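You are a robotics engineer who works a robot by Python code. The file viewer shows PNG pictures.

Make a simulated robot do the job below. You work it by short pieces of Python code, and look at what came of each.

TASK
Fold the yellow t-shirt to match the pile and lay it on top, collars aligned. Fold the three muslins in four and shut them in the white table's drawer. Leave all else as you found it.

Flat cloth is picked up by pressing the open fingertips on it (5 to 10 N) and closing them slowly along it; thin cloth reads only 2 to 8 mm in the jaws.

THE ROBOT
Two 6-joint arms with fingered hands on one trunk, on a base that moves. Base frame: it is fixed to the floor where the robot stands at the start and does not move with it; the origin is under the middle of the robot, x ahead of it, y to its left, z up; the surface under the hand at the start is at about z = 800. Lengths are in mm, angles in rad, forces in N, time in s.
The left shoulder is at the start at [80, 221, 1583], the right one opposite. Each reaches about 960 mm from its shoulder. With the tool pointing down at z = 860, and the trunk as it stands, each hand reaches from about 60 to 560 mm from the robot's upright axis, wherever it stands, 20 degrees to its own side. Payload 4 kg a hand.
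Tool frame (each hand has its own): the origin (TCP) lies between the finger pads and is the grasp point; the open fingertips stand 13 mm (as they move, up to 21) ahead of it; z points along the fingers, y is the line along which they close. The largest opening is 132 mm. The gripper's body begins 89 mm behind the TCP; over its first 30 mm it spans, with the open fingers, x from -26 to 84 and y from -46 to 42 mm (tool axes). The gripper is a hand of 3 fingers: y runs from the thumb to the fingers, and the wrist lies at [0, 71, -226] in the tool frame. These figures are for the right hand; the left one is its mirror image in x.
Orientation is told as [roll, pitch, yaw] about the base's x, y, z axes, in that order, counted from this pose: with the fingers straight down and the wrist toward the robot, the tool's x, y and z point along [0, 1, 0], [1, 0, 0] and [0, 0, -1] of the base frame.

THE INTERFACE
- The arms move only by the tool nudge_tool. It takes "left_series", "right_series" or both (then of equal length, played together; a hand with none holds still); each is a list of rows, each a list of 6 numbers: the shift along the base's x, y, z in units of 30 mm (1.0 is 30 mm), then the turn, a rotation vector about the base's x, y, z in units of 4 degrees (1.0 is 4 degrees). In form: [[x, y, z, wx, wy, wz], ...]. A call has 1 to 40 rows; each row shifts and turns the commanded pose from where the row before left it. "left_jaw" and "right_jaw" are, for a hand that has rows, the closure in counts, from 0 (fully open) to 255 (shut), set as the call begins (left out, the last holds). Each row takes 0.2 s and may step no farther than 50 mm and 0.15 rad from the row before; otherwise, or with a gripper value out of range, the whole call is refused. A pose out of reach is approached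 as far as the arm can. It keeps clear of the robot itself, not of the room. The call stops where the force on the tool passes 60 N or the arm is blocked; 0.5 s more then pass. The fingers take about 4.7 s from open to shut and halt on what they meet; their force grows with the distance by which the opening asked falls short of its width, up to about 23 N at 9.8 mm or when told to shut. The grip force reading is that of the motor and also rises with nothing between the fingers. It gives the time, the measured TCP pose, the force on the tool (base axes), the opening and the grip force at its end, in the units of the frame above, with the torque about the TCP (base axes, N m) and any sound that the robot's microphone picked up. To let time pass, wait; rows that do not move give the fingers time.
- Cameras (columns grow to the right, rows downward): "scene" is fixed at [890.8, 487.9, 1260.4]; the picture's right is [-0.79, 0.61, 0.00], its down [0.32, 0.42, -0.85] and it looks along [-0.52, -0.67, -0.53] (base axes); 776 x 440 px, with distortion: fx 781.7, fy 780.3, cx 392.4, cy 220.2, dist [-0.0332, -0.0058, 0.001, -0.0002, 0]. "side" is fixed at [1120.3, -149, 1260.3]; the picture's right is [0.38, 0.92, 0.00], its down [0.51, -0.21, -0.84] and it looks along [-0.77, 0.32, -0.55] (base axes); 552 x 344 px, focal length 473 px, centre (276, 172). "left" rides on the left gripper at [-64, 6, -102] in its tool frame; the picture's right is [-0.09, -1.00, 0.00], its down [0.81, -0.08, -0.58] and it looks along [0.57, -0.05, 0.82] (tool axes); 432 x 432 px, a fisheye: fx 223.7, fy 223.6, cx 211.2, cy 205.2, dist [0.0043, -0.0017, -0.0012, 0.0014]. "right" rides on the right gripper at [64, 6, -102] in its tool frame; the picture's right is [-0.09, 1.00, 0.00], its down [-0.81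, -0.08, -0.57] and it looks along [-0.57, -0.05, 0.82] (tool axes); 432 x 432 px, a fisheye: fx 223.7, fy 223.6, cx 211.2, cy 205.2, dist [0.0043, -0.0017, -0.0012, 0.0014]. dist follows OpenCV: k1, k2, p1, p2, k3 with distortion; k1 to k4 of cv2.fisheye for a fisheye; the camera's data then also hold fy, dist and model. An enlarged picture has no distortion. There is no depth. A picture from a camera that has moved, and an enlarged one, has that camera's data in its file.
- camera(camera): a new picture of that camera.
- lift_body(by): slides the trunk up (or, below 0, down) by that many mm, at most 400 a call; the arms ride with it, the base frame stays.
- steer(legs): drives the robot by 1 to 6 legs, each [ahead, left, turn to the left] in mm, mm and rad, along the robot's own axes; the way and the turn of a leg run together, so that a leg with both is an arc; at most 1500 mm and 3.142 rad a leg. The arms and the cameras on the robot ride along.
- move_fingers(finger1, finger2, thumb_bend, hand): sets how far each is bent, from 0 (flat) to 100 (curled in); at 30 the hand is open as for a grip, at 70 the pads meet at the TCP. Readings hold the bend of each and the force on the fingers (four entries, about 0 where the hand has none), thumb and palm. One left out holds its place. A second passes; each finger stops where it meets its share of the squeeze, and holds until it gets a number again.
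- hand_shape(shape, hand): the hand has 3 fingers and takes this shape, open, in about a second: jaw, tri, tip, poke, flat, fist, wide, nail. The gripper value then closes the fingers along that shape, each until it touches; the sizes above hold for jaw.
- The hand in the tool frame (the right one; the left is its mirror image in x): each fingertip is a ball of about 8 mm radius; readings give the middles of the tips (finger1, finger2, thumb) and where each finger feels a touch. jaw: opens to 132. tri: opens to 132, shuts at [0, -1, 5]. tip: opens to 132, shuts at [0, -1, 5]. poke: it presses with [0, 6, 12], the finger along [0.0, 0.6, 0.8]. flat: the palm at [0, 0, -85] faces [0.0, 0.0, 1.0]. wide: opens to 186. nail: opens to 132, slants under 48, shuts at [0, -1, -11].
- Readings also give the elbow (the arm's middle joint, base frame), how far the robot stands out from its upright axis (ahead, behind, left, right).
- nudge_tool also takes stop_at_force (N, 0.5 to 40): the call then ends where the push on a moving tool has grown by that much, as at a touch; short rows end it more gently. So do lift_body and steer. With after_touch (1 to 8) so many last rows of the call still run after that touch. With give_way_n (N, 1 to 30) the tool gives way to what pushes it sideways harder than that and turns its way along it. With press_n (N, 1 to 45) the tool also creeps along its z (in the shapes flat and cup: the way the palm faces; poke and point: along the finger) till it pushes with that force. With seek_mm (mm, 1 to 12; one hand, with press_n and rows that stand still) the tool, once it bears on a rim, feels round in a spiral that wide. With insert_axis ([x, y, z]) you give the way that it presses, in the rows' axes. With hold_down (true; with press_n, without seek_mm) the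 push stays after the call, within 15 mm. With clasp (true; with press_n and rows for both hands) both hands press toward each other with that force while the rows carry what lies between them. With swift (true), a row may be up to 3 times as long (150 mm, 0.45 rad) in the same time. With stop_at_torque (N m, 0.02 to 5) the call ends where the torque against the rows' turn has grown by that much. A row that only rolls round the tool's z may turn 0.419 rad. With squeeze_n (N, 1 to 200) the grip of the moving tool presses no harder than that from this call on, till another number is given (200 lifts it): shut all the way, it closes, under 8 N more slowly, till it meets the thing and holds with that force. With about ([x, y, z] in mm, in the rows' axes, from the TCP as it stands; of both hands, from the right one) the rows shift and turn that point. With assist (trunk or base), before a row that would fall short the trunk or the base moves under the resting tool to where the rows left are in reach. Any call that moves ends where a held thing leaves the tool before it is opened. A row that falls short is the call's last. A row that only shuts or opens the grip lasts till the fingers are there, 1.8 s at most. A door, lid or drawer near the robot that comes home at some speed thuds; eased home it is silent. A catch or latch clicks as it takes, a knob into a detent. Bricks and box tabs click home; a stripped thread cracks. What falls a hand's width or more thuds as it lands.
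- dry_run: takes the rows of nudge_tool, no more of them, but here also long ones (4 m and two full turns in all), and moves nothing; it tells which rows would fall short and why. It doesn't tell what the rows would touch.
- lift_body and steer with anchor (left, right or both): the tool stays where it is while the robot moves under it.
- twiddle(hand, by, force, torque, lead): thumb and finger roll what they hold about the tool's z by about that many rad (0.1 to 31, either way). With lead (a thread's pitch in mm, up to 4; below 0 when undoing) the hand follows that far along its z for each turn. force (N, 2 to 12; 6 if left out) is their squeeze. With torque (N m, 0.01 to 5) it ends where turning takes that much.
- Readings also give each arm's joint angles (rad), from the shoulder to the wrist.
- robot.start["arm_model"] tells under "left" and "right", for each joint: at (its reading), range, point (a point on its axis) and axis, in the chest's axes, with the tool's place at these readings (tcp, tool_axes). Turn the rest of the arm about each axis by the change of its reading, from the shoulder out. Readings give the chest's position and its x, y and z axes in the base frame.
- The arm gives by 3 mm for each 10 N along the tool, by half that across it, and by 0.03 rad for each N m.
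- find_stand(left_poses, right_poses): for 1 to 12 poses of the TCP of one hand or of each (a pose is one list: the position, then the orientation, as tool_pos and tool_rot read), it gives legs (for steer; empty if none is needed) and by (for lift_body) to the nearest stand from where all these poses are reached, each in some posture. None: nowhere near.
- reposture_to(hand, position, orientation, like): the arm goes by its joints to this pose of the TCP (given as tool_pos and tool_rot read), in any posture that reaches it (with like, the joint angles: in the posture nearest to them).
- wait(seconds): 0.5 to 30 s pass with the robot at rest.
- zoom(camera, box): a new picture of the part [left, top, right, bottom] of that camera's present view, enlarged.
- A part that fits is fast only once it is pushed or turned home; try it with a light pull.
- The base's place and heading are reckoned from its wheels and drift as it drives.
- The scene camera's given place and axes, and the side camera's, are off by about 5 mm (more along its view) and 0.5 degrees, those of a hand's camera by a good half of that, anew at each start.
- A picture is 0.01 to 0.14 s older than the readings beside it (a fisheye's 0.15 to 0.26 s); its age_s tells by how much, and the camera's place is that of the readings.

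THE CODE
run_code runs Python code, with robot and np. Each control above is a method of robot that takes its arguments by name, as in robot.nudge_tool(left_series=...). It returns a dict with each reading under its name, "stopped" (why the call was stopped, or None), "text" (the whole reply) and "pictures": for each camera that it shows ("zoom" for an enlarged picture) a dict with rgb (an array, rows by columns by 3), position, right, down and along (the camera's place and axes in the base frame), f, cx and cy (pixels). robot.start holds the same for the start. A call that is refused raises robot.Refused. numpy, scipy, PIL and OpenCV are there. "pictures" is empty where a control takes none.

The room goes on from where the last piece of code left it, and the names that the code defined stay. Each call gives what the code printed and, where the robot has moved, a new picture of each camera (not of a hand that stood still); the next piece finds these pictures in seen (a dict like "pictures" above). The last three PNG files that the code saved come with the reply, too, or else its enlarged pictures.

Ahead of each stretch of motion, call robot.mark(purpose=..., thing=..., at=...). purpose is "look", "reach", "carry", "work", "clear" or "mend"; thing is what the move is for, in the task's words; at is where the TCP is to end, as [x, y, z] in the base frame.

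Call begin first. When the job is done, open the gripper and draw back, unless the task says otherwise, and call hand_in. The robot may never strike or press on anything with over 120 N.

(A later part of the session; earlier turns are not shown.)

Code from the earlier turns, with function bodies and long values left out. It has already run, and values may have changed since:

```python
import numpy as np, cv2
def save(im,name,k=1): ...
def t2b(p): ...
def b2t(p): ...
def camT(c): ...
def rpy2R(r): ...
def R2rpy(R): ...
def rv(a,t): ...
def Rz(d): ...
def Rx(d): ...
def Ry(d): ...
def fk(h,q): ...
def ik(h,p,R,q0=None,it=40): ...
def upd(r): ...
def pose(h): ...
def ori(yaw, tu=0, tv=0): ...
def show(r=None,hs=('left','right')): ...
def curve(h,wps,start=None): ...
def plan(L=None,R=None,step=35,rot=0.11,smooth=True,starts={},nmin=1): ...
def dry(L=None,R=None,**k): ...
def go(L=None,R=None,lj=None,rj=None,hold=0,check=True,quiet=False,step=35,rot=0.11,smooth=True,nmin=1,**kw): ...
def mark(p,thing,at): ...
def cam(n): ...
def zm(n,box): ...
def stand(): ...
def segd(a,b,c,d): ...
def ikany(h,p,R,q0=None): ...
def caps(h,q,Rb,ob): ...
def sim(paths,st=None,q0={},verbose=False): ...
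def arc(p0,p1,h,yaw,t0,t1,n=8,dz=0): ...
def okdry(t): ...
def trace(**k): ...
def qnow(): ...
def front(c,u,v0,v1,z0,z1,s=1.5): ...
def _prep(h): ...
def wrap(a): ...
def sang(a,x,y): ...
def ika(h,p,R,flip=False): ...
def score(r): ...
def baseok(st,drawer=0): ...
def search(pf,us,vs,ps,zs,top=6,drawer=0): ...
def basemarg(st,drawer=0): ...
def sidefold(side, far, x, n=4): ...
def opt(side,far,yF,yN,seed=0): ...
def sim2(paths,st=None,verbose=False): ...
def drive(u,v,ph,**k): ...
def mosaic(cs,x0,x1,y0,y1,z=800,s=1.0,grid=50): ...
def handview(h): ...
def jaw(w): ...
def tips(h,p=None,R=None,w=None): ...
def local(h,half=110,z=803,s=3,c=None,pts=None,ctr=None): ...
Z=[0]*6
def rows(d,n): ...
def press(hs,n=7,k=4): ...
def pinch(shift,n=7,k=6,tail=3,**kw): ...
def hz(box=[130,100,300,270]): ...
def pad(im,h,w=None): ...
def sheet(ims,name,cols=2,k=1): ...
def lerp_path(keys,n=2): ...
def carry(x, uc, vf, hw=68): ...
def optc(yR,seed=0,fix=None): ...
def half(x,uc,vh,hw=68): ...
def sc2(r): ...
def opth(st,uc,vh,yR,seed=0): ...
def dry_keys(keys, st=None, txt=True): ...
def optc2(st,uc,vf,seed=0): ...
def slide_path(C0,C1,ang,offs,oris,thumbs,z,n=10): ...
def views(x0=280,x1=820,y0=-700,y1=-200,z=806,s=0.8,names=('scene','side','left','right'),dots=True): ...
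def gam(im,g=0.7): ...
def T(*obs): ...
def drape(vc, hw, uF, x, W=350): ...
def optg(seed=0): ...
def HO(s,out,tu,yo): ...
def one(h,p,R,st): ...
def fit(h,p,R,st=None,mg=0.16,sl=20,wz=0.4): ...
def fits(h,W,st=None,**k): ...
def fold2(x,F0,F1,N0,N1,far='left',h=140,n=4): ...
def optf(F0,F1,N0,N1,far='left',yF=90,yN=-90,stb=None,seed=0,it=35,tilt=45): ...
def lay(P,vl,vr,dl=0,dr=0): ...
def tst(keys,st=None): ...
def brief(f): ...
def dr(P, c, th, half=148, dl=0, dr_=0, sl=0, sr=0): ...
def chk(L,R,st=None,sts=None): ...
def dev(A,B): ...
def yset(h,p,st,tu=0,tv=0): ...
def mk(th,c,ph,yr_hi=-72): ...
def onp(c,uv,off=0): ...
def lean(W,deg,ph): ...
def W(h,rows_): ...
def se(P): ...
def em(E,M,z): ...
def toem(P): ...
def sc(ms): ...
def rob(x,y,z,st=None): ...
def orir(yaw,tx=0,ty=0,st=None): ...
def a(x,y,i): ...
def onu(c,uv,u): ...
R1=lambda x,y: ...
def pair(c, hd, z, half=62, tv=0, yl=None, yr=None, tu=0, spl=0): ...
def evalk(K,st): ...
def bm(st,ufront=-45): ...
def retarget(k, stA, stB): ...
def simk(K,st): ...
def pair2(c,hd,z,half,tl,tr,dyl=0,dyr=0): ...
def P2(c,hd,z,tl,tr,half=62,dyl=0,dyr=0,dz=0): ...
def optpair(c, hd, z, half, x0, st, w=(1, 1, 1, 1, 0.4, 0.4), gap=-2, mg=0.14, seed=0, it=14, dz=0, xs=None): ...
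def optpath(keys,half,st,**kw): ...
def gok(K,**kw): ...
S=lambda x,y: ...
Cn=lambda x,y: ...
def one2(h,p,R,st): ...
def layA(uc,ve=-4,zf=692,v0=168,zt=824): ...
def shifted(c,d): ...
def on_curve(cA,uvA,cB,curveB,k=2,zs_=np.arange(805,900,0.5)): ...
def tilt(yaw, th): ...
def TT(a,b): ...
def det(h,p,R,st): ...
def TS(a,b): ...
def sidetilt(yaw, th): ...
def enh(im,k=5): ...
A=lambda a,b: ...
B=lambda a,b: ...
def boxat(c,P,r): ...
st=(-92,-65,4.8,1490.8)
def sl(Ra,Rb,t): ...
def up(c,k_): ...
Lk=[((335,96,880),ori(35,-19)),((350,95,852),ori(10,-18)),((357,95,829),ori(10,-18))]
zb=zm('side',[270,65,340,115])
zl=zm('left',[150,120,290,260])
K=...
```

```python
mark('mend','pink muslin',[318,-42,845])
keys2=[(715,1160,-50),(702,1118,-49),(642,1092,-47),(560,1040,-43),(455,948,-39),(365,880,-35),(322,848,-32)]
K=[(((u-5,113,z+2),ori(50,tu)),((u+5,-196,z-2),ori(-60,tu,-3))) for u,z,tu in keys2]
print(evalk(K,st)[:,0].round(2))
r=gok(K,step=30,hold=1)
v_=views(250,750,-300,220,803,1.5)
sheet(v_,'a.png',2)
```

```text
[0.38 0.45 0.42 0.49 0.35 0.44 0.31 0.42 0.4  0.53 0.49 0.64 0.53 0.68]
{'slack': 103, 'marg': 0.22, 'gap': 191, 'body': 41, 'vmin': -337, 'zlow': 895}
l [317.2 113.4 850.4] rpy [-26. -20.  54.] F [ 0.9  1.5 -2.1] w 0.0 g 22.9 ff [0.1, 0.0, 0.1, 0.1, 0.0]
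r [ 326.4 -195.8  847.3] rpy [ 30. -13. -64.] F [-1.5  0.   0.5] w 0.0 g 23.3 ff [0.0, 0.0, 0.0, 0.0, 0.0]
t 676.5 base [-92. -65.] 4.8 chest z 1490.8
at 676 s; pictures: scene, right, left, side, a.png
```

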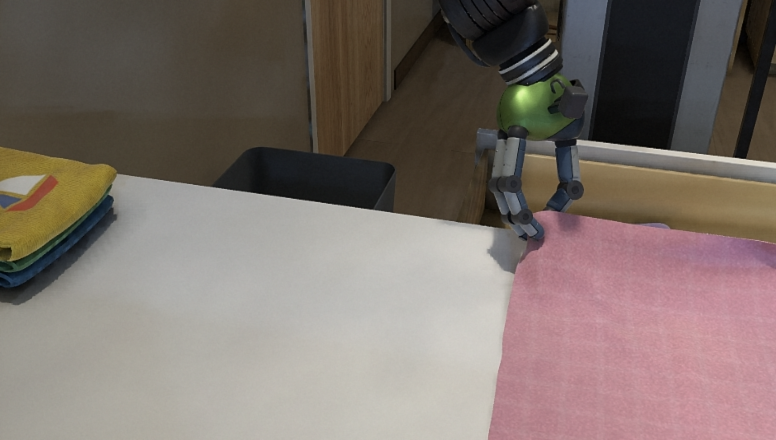

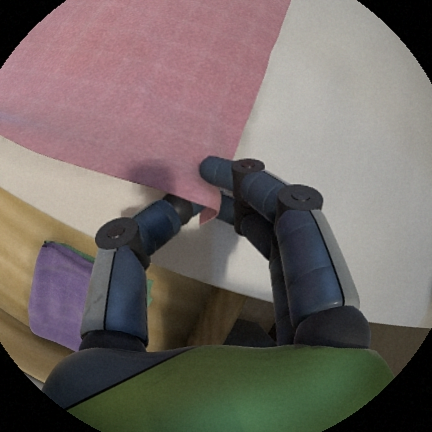

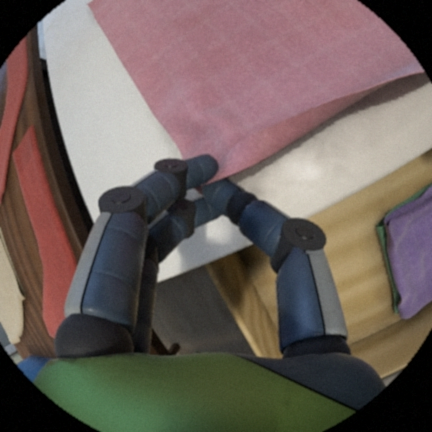

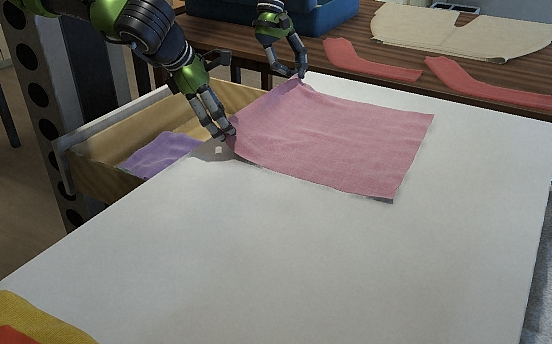

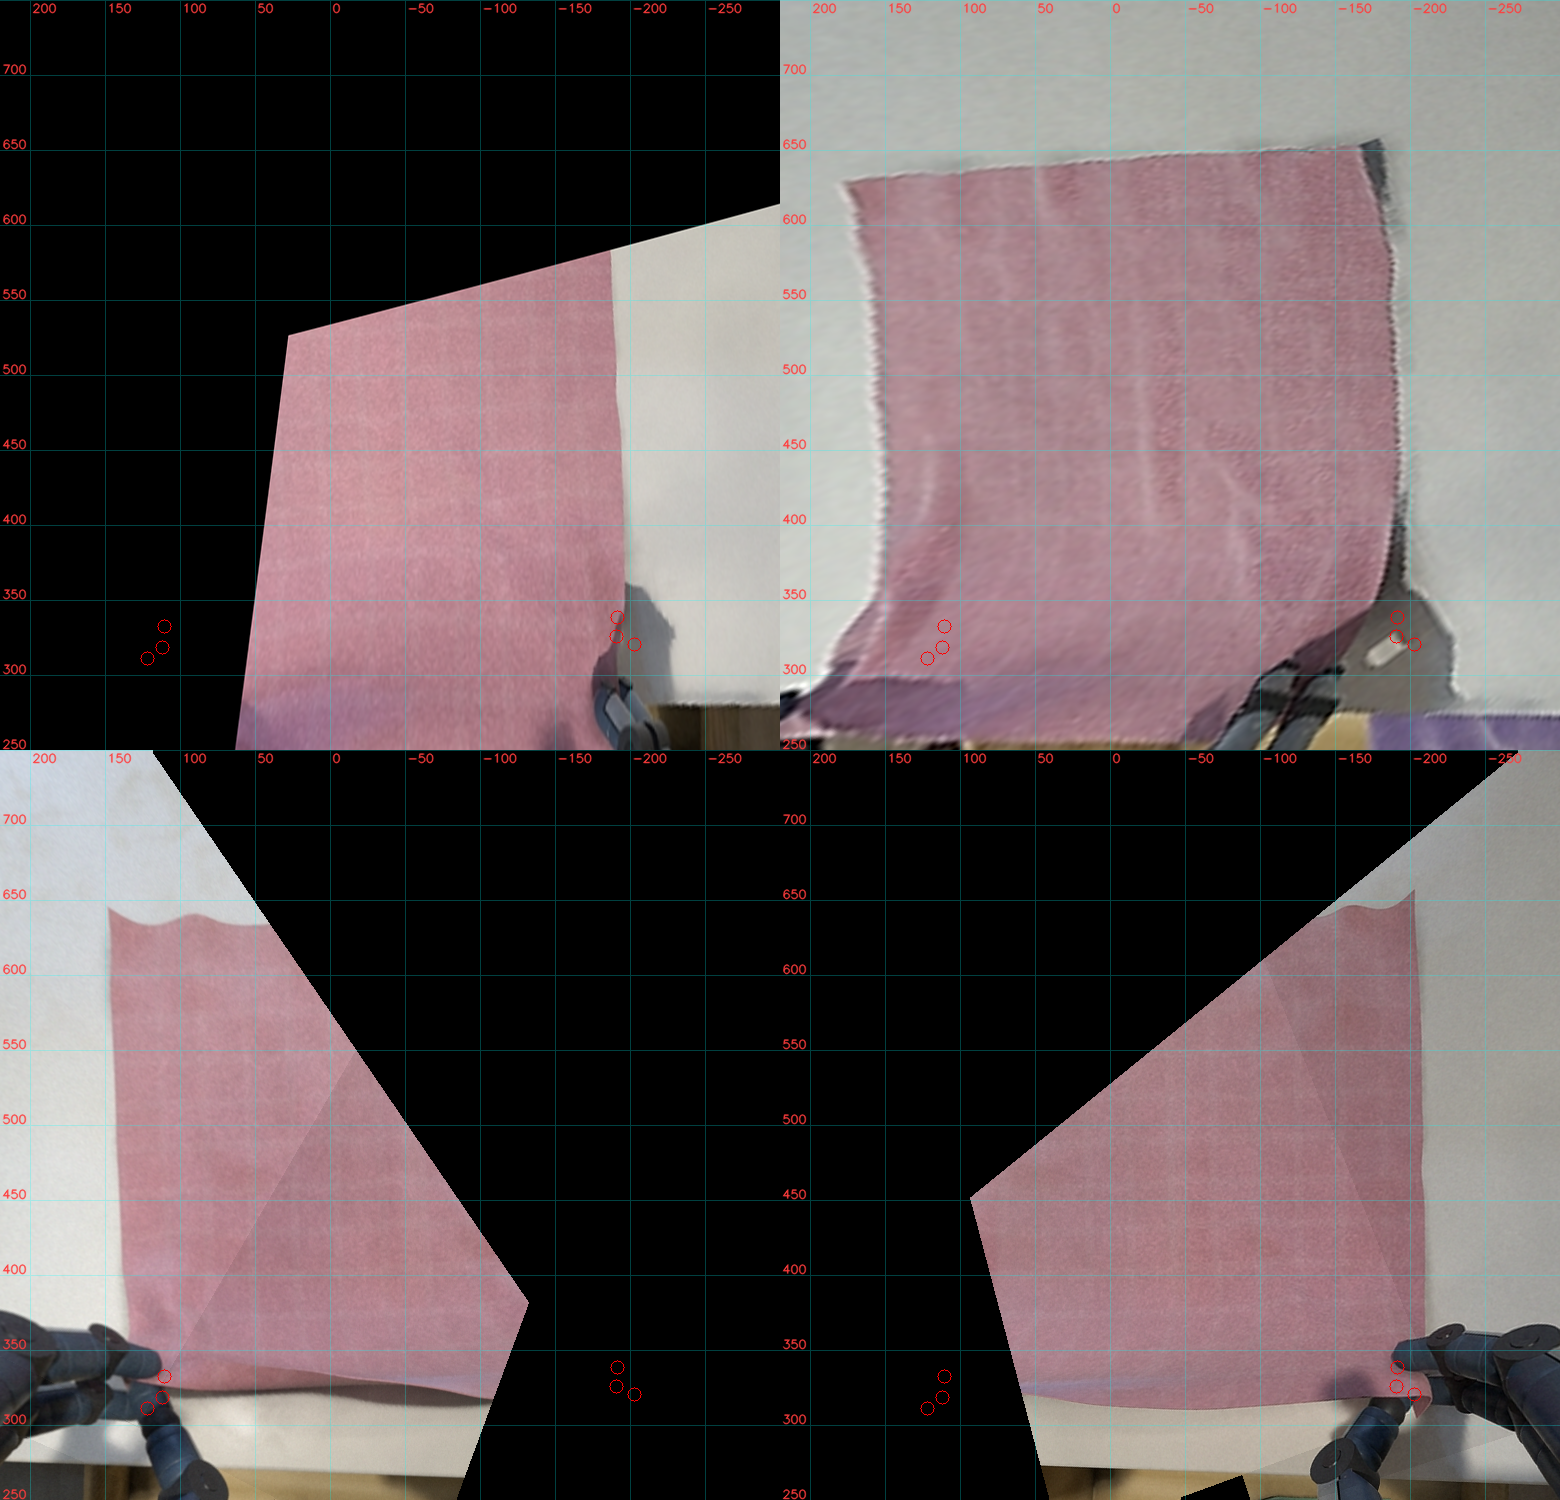

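```python
mark('clear','pink muslin',[300,116,828])
K=[(((299,116,827),ori(52,-27)),((321,-198,829),ori(-62,-27,-3)))]
r=gok(K,step=20,quiet=True)
r=upd(robot.nudge_tool(left_series=[Z]*4,right_series=[Z]*4,left_jaw=jaw(27),right_jaw=jaw(27)))
mark('reach','pink muslin',[455,114,880])
K=[(((284,124,838),ori(52,-27)),((298,-204,840),ori(-62,-27,-3))),
   (((292,124,880),ori(48,-24)),((305,-204,882),ori(-55,-24,-2))),
   (((380,118,900),ori(32,-18)),((392,-192,900),ori(-30,-16,0))),
   (((448,114,885),ori(20,-12)),((462,-184,885),ori(-10,-10,0)))]
print(evalk(K,st).round(2).T)
r=gok(K,step=30,hold=2)
v_=views(250,700,-280,200,803,1.8)
sheet(v_,'a.png',2)
```

```text
{'slack': 203, 'marg': 0.5, 'gap': 197, 'body': 40, 'vmin': -338, 'zlow': 881}
[[  0.47   0.61   0.27   0.39   0.01   0.01  -0.03  -0.08]
 [219.57 229.51 246.35 260.75 184.49 194.05  99.03 103.2 ]
 [ 48.61  29.7   57.51  38.41 120.5  117.15 152.69 152.3 ]]
{'slack': 99, 'marg': -0.08, 'gap': 118, 'body': 36, 'vmin': -340, 'zlow': 881}
DRY: left hand would fall short: row 8 (row 8: joint 5 at its end (1 is at the shoulder); short by 17.0 mm and 0.07 rad; the last pose is in reach with the trunk moved by 50.0 mm; with assist the robot looks for a place from which the rows are in reach)
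right hand would fall short: row 7, 8, 9, 10 (row 7: joint 5 at its end (1 is at the shoulder); short by 7.0 mm and 0.035 rad; the last pose is in reach with the trunk moved by 50.0 mm; with assist the robot looks for a place from which the rows are in reach)
left fingertips at the last pose, as now bent (base frame): [[311.0, 373.0, 885.0], [291.0, 385.0, 884.0], [277.0, 342.0, 877.0]]
right fingertips at the last pose, as now bent (base frame): [[494.0, 152.0, 884.0], [505.0, 130.0, 882.0], [460.0, 121.0, 877.0]]
Traceback (most recent call last):
  File "code305", line 11, in <module>
    r=gok(K,step=30,hold=2)
  File "code170", line 5, in gok
    return go(L,R,**kw)
RuntimeError: dry run
at 679 s; pictures: scene, right, left, side
```

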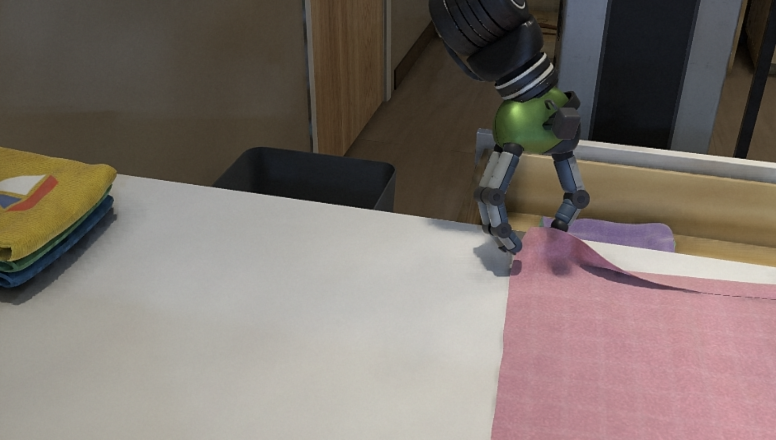

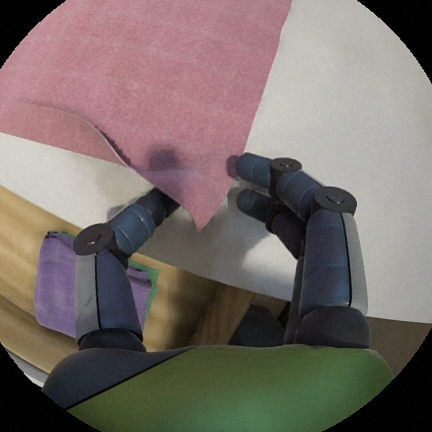

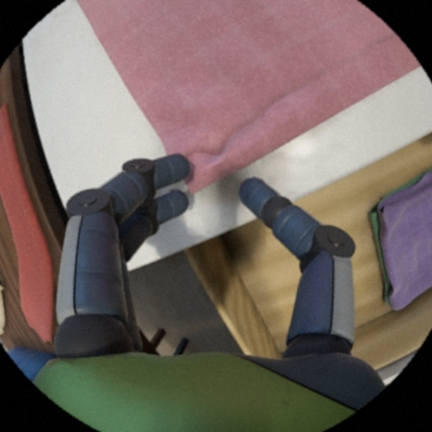

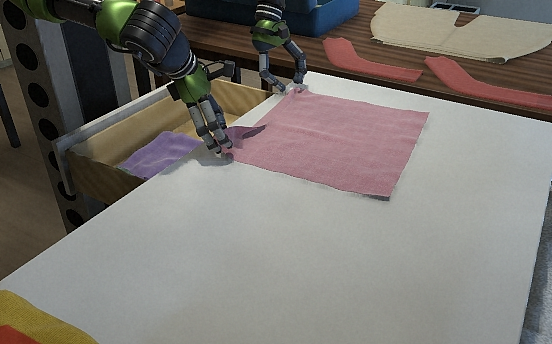

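```python
v_=views(240,460,-280,200,803,2)
sheet([v_[0],v_[2],v_[3],up(zm('side',[200,70,330,180]),1.5),zm('scene',[470,200,776,370])],'a.png',2)
```

```text
at 679 s; pictures: a.png
```

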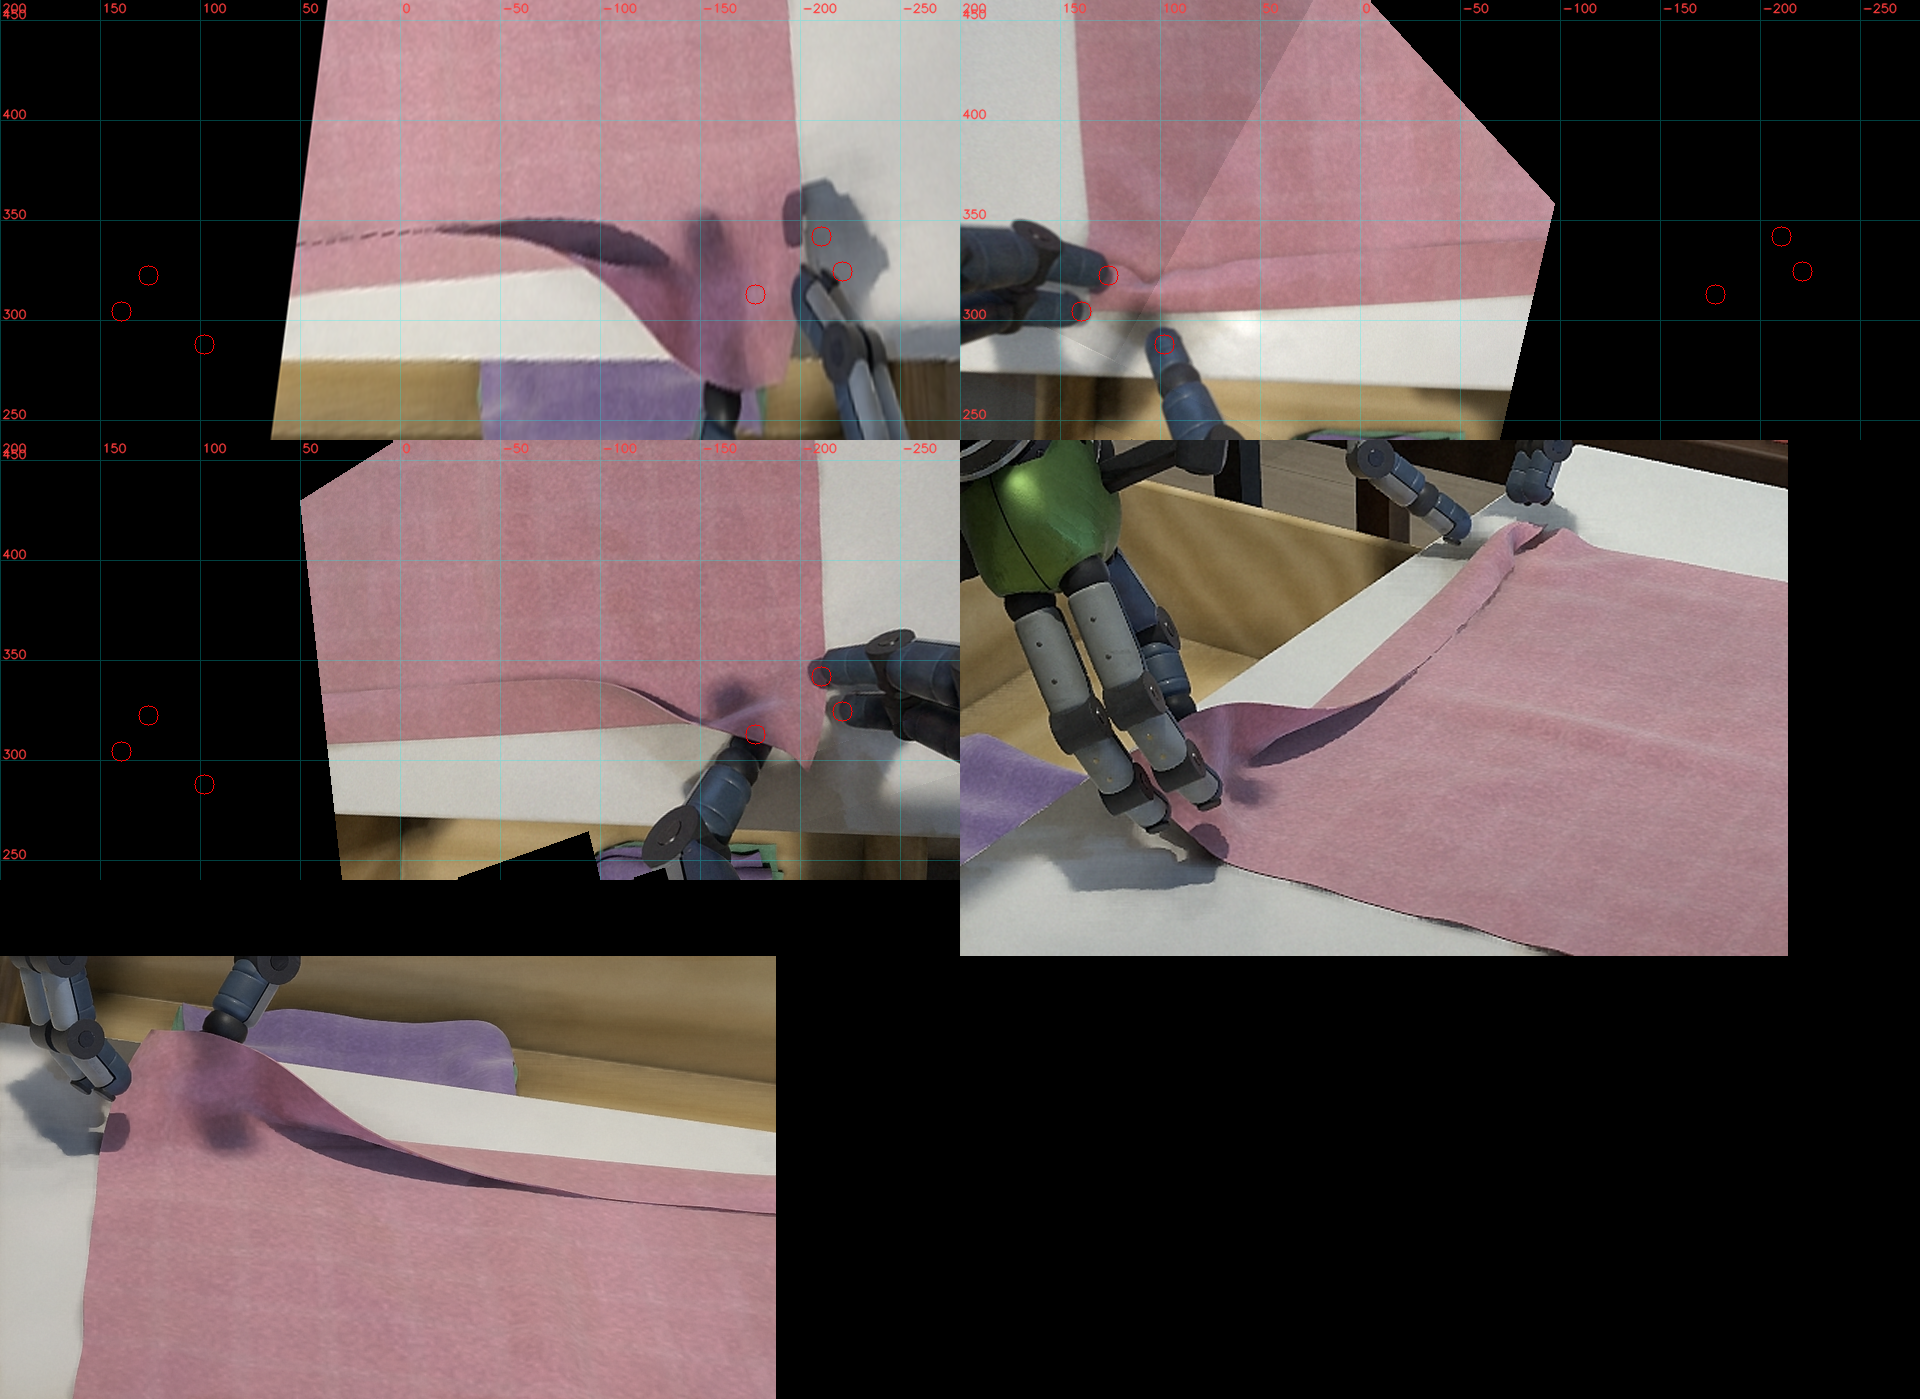

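```python
for z in (821,850,880):
    print(z,'L',[[round(float(one2('left',(450,114,z),ori(y_,tu),st)[0]),2) for tu in (0,-6,-12,-18,-24)] for y_ in (5,20)])
    print(z,'R',[[round(float(one2('right',(466,-184,z),ori(y_,tu),st)[0]),2) for tu in (0,-6,-12,-18,-24)] for y_ in (0,-10,-20)])
print(np.round(one2('left',(437,99,821),ori(20,0),st),2),np.round(one2('right',(479,-181,821),ori(-10,0),st),2))
print(np.round(one2('left',(450,114,821),ori(20,-6),st),2),np.round(one2('right',(466,-184,821),ori(-10,-6),st),2))
```

```text
821 L [[0.12, 0.11, 0.15, 0.21, 0.28], [0.14, 0.14, 0.18, 0.24, 0.32]]
821 R [[0.07, 0.08, 0.12, 0.19, 0.27], [0.08, 0.1, 0.14, 0.21, 0.3], [0.1, 0.13, 0.18, 0.25, 0.33]]
850 L [[-0.02, -0.0, 0.05, 0.11, 0.19], [0.01, 0.03, 0.08, 0.15, 0.23]]
850 R [[-0.06, -0.03, 0.03, 0.1, 0.18], [-0.04, -0.0, 0.05, 0.12, 0.21], [-0.01, 0.03, 0.09, 0.16, 0.25]]
880 L [[-0.13, -0.1, -0.05, 0.02, 0.1], [-0.1, -0.06, -0.01, 0.06, 0.15]]
880 R [[-0.16, -0.12, -0.07, 0.0, 0.09], [-0.14, -0.1, -0.04, 0.03, 0.12], [-0.11, -0.06, -0.0, 0.07, 0.16]]
[  0.1   23.92 174.57] [  0.13  13.53 185.74]
[  0.14  36.63 168.91] [  0.1   45.82 165.56]
at 679 s; pictures: none, as the robot has not moved
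```

```python
mark('reach','pink muslin',[448,114,856])
K=[(((286,122,838),ori(52,-27)),((296,-204,838),ori(-62,-27,-3))),
   (((296,122,868),ori(48,-26)),((305,-204,870),ori(-55,-26,-2))),
   (((380,118,876),ori(32,-24)),((392,-192,876),ori(-30,-24,0))),
   (((446,114,856),ori(18,-14)),((462,-184,856),ori(-8,-14,0)))]
print(evalk(K,st).round(2).T)
r=gok(K,step=30,hold=2)
v_=views(250,700,-280,200,803,1.8)
sheet(v_,'a.png',2)
```

```text
[[  0.47   0.61   0.34   0.46   0.18   0.2    0.07   0.04]
 [218.63 228.61 237.22 252.76 183.53 197.85  88.88  98.16]
 [ 49.99  29.35  56.46  36.37 112.82 106.72 150.41 147.52]]
{'slack': 89, 'marg': 0.04, 'gap': 116, 'body': 36, 'vmin': -340, 'zlow': 881}
l [446.  113.8 855.8] rpy [ -5. -14.  19.] F [ 0.7  1.2 -1.1] w 27.0 g 0.0 ff [0.0, 0.0, 0.1, 0.1, 0.0]
r [ 461.8 -184.1  855.4] rpy [  2. -14.  -8.] F [-1.4 -0.3  0.1] w 26.5 g 0.0 ff [0.1, 0.1, 0.0, 0.1, 0.0]
t 681.8 base [-92. -65.] 4.8 chest z 1490.8
at 682 s; pictures: scene, right, left, side, a.png
```

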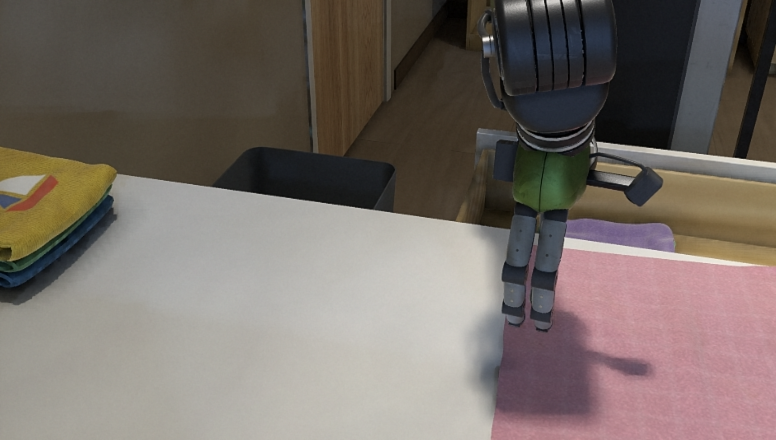

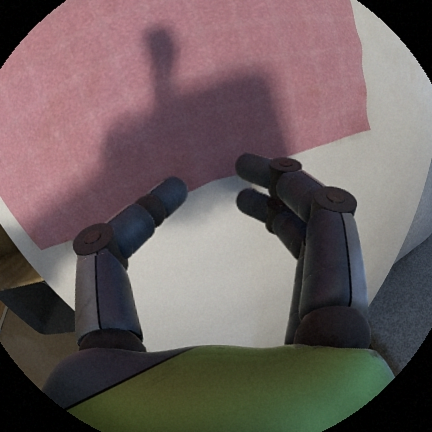

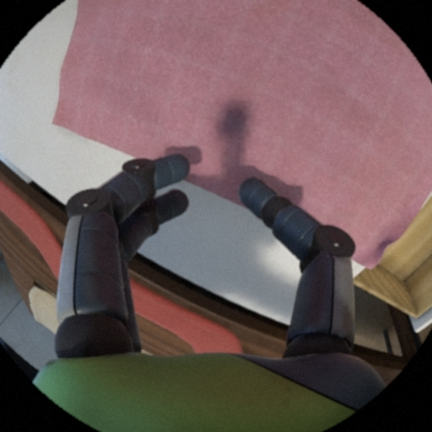

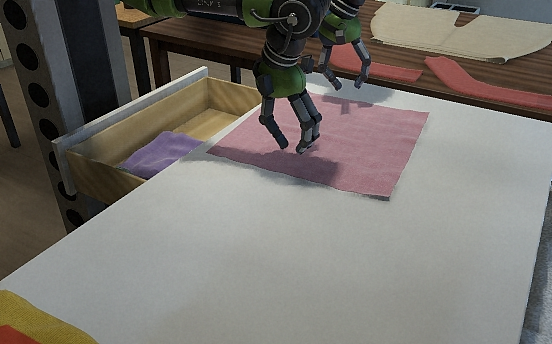

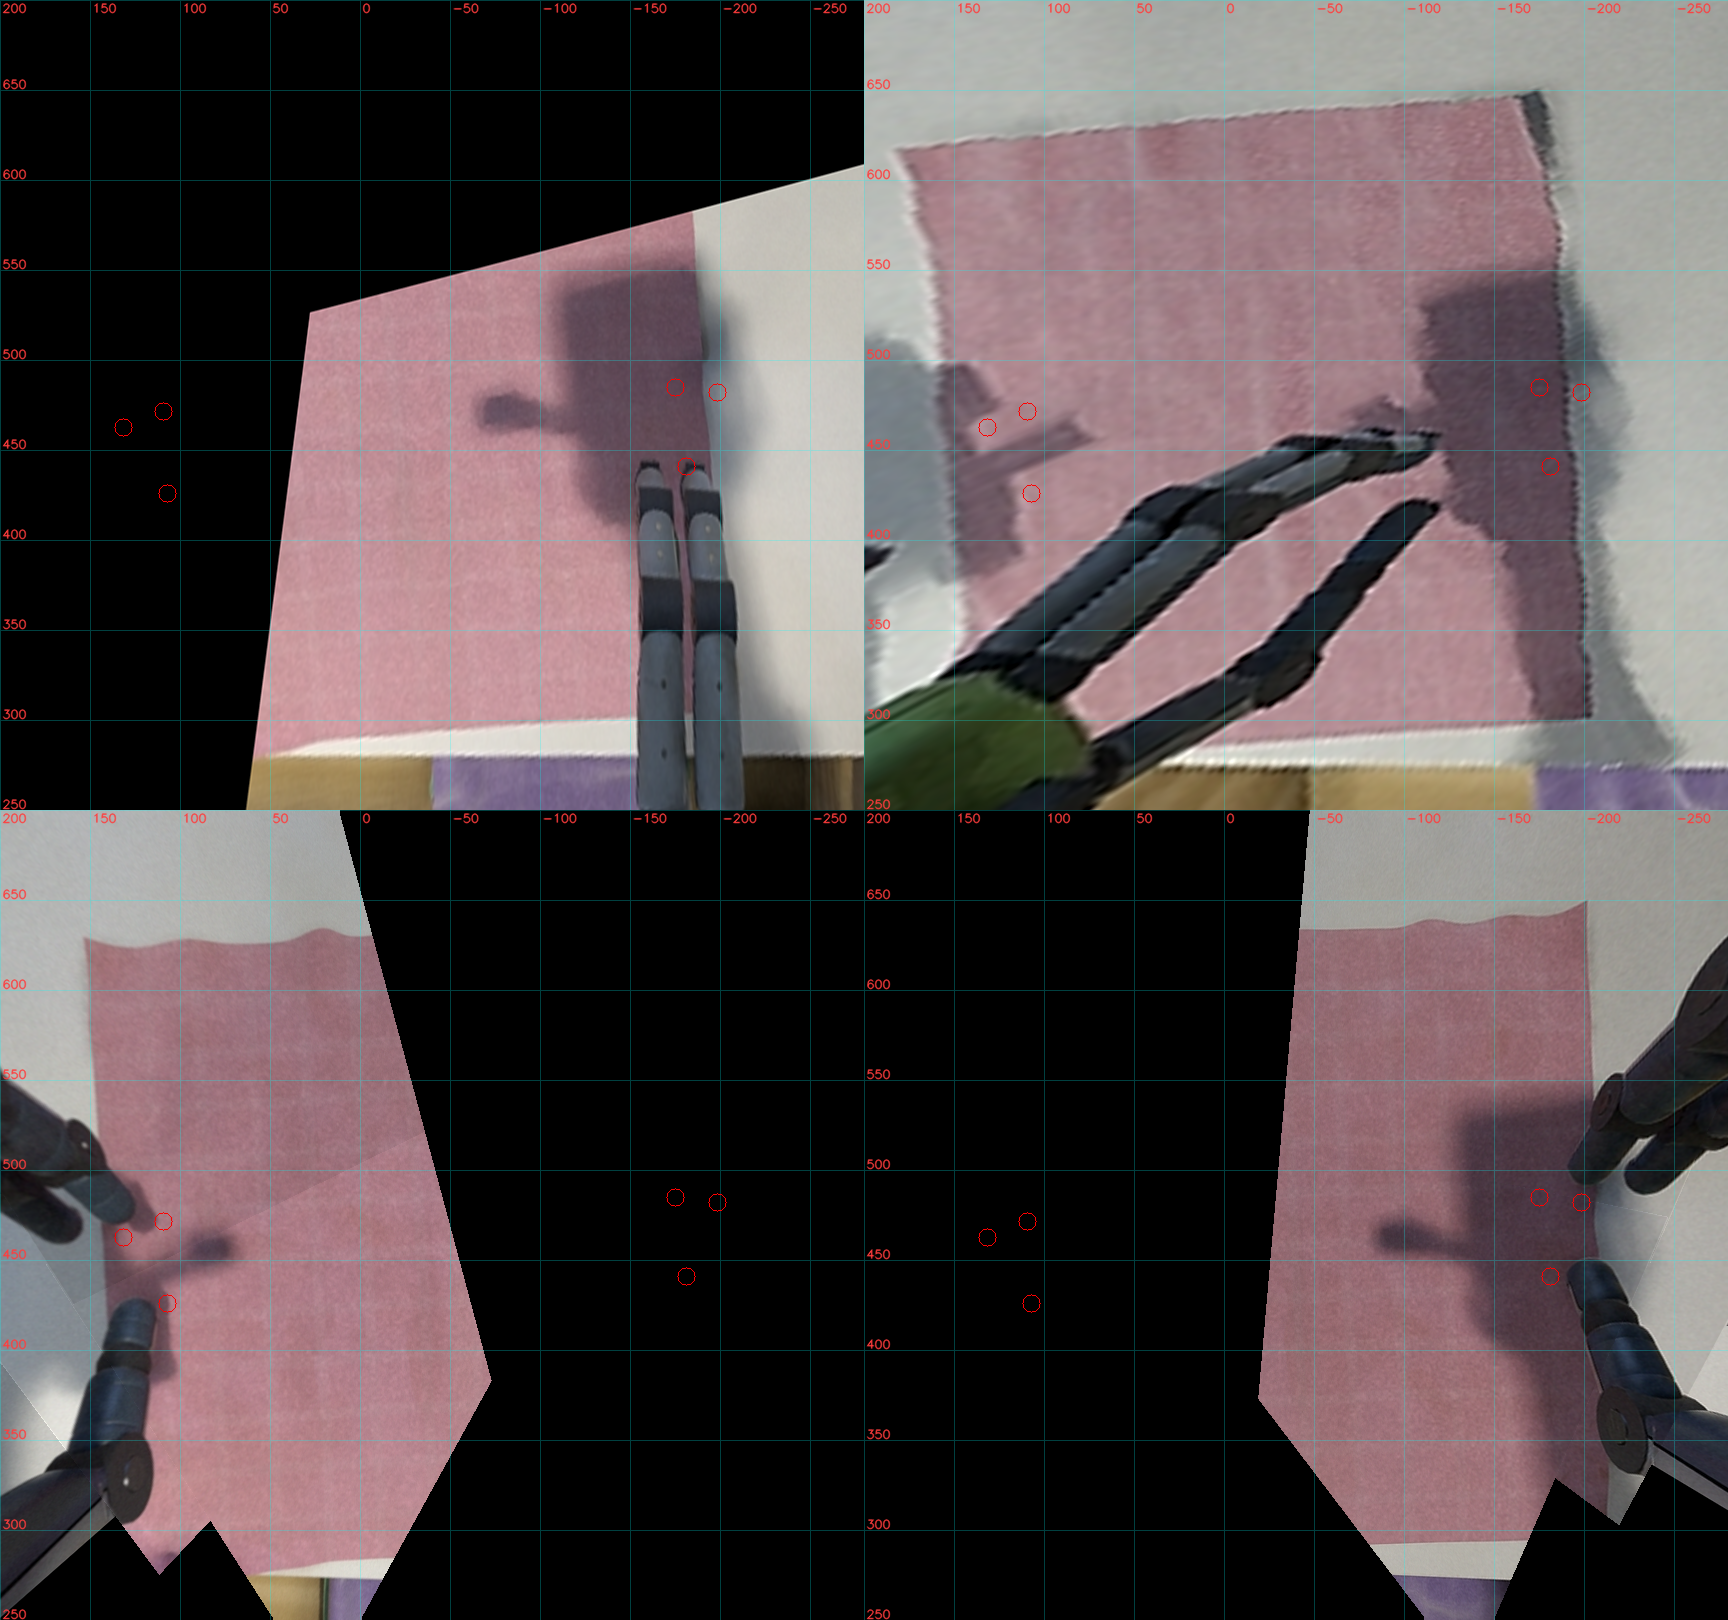

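```python
mark('work','pink muslin',[451,117,816])
K=[(((449,116,836),ori(16,-6)),((466,-183,836),ori(-6,-6))),
   (((451,117,821),ori(15,0)),((468,-183,821),ori(-6,0)))]
print(evalk(K,st).round(2).T)
r=gok(K,step=20,quiet=True)
r=press(['left','right'],7,4); show()
r=pinch({'left':(0,0,0),'right':(0,0,0)},7,k=2,tail=8); show()
sheet([up(zm('left',[130,110,310,290]),2),up(zm('right',[130,110,310,290]),2)],'a.png',2)
```

```text
[[  0.07   0.03   0.14   0.08]
 [ 45.77  54.26  12.24  21.07]
 [166.72 163.88 184.16 179.73]]
{'slack': 12, 'marg': 0.03, 'gap': 116, 'body': 83, 'vmin': -333, 'zlow': 888}
l [452.2 117.2 814.9] rpy [ 0. -0. 15.] F [-0.7  1.3  8. ] w 27.6 g 0.1 ff [0.0, 0.0, 0.0, 0.0, 2.2]
r [ 468.9 -182.9  814.9] rpy [-0.  0. -6.] F [-2.2 -0.6  9.4] w 28.1 g 0.0 ff [0.1, 0.0, 0.0, 0.0, 0.0]
t 684.5 base [-92. -65.] 4.8 chest z 1491.0 
l [453.1 116.6 814.5] rpy [ 0. -0. 15.] F [-0.6 -0.8  5.9] w 0.0 g 23.4 ff [0.1, 0.0, 0.1, 0.1, 0.0]
r [ 469.6 -182.3  814.6] rpy [ 0. -0. -6.] F [-1.   0.1  7.2] w 0.0 g 22.7 ff [0.1, 0.0, 0.0, 0.0, 0.1]
t 688.6 base [-92. -65.] 4.8 chest z 1490.8
at 689 s; pictures: scene, right, left, side, a.png
```

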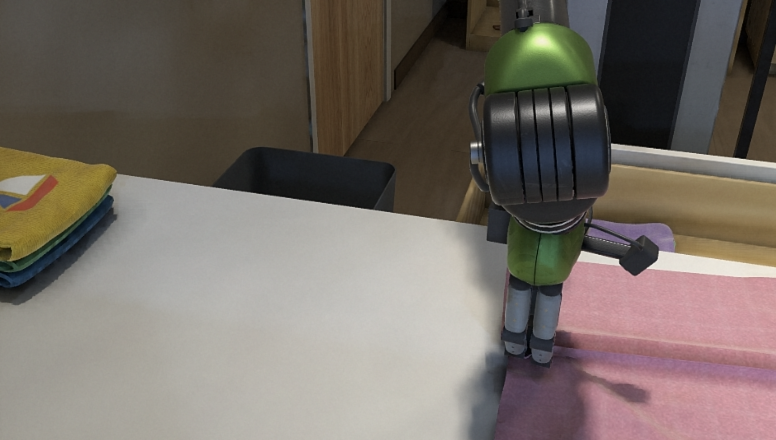

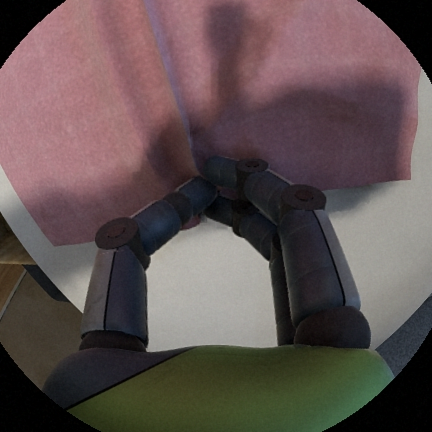

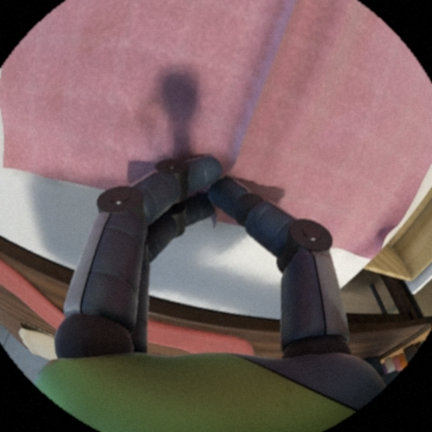

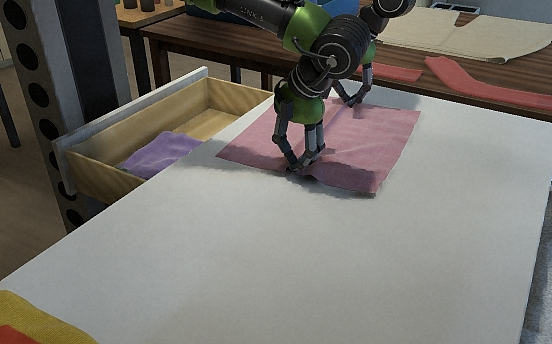

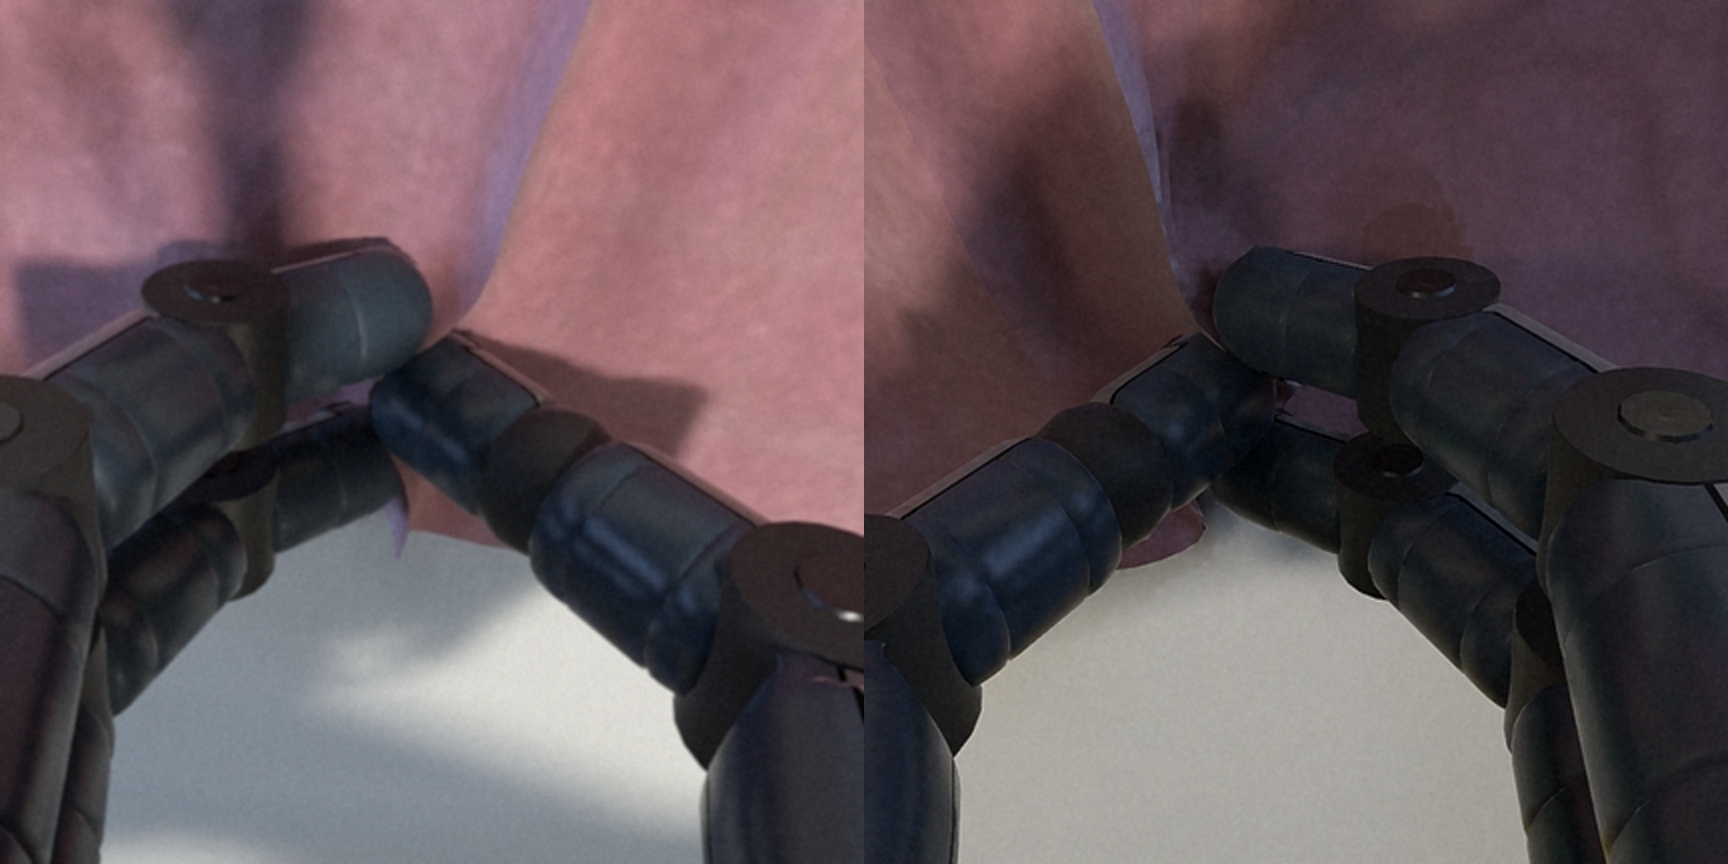

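```python
mark('work','pink muslin',[560,-34,1012])
K=[(((454,117,840),ori(17,-8)),((470,-183,840),ori(-9,-8))),
   (((458,117,872),ori(20,-20)),((472,-183,872),ori(-13,-20))),
   (((470,117,940),ori(24,-36)),((478,-183,940),ori(-18,-36))),
   (((510,116,1005),ori(26,-44)),((513,-184,1005),ori(-22,-44))),
   (((560,116,1012),ori(26,-44)),((560,-184,1012),ori(-22,-44)))]
print(evalk(K,st)[:,0].round(2))
r=gok(K,step=25,hold=3)
sheet([up(cam('left'),1.6),up(cam('right'),1.6),up(zm('side',[280,0,500,170]),1.4),zm('scene',[480,130,776,440])],'a.png',2)
```

```text
[0.08 0.05 0.12 0.1  0.21 0.2  0.22 0.21 0.24 0.22]
{'slack': 7, 'marg': 0.05, 'gap': 115, 'body': 65, 'vmin': -333, 'zlow': 881}
l [ 559.1  116.5 1009.6] rpy [-23. -39.  34.] F [ 1.  -0.9 -3.5] w 0.0 g 22.6 ff [0.1, 0.1, 0.1, 0.0, 0.0]
r [ 558.7 -184.2 1009.5] rpy [ 20. -40. -29.] F [-2.3  3.   0.5] w 0.0 g 23.0 ff [0.0, 0.0, 0.0, 0.0, 0.0]
t 692.1 base [-92. -65.] 4.8 chest z 1490.8
at 693 s; pictures: scene, right, left, side, a.png
```

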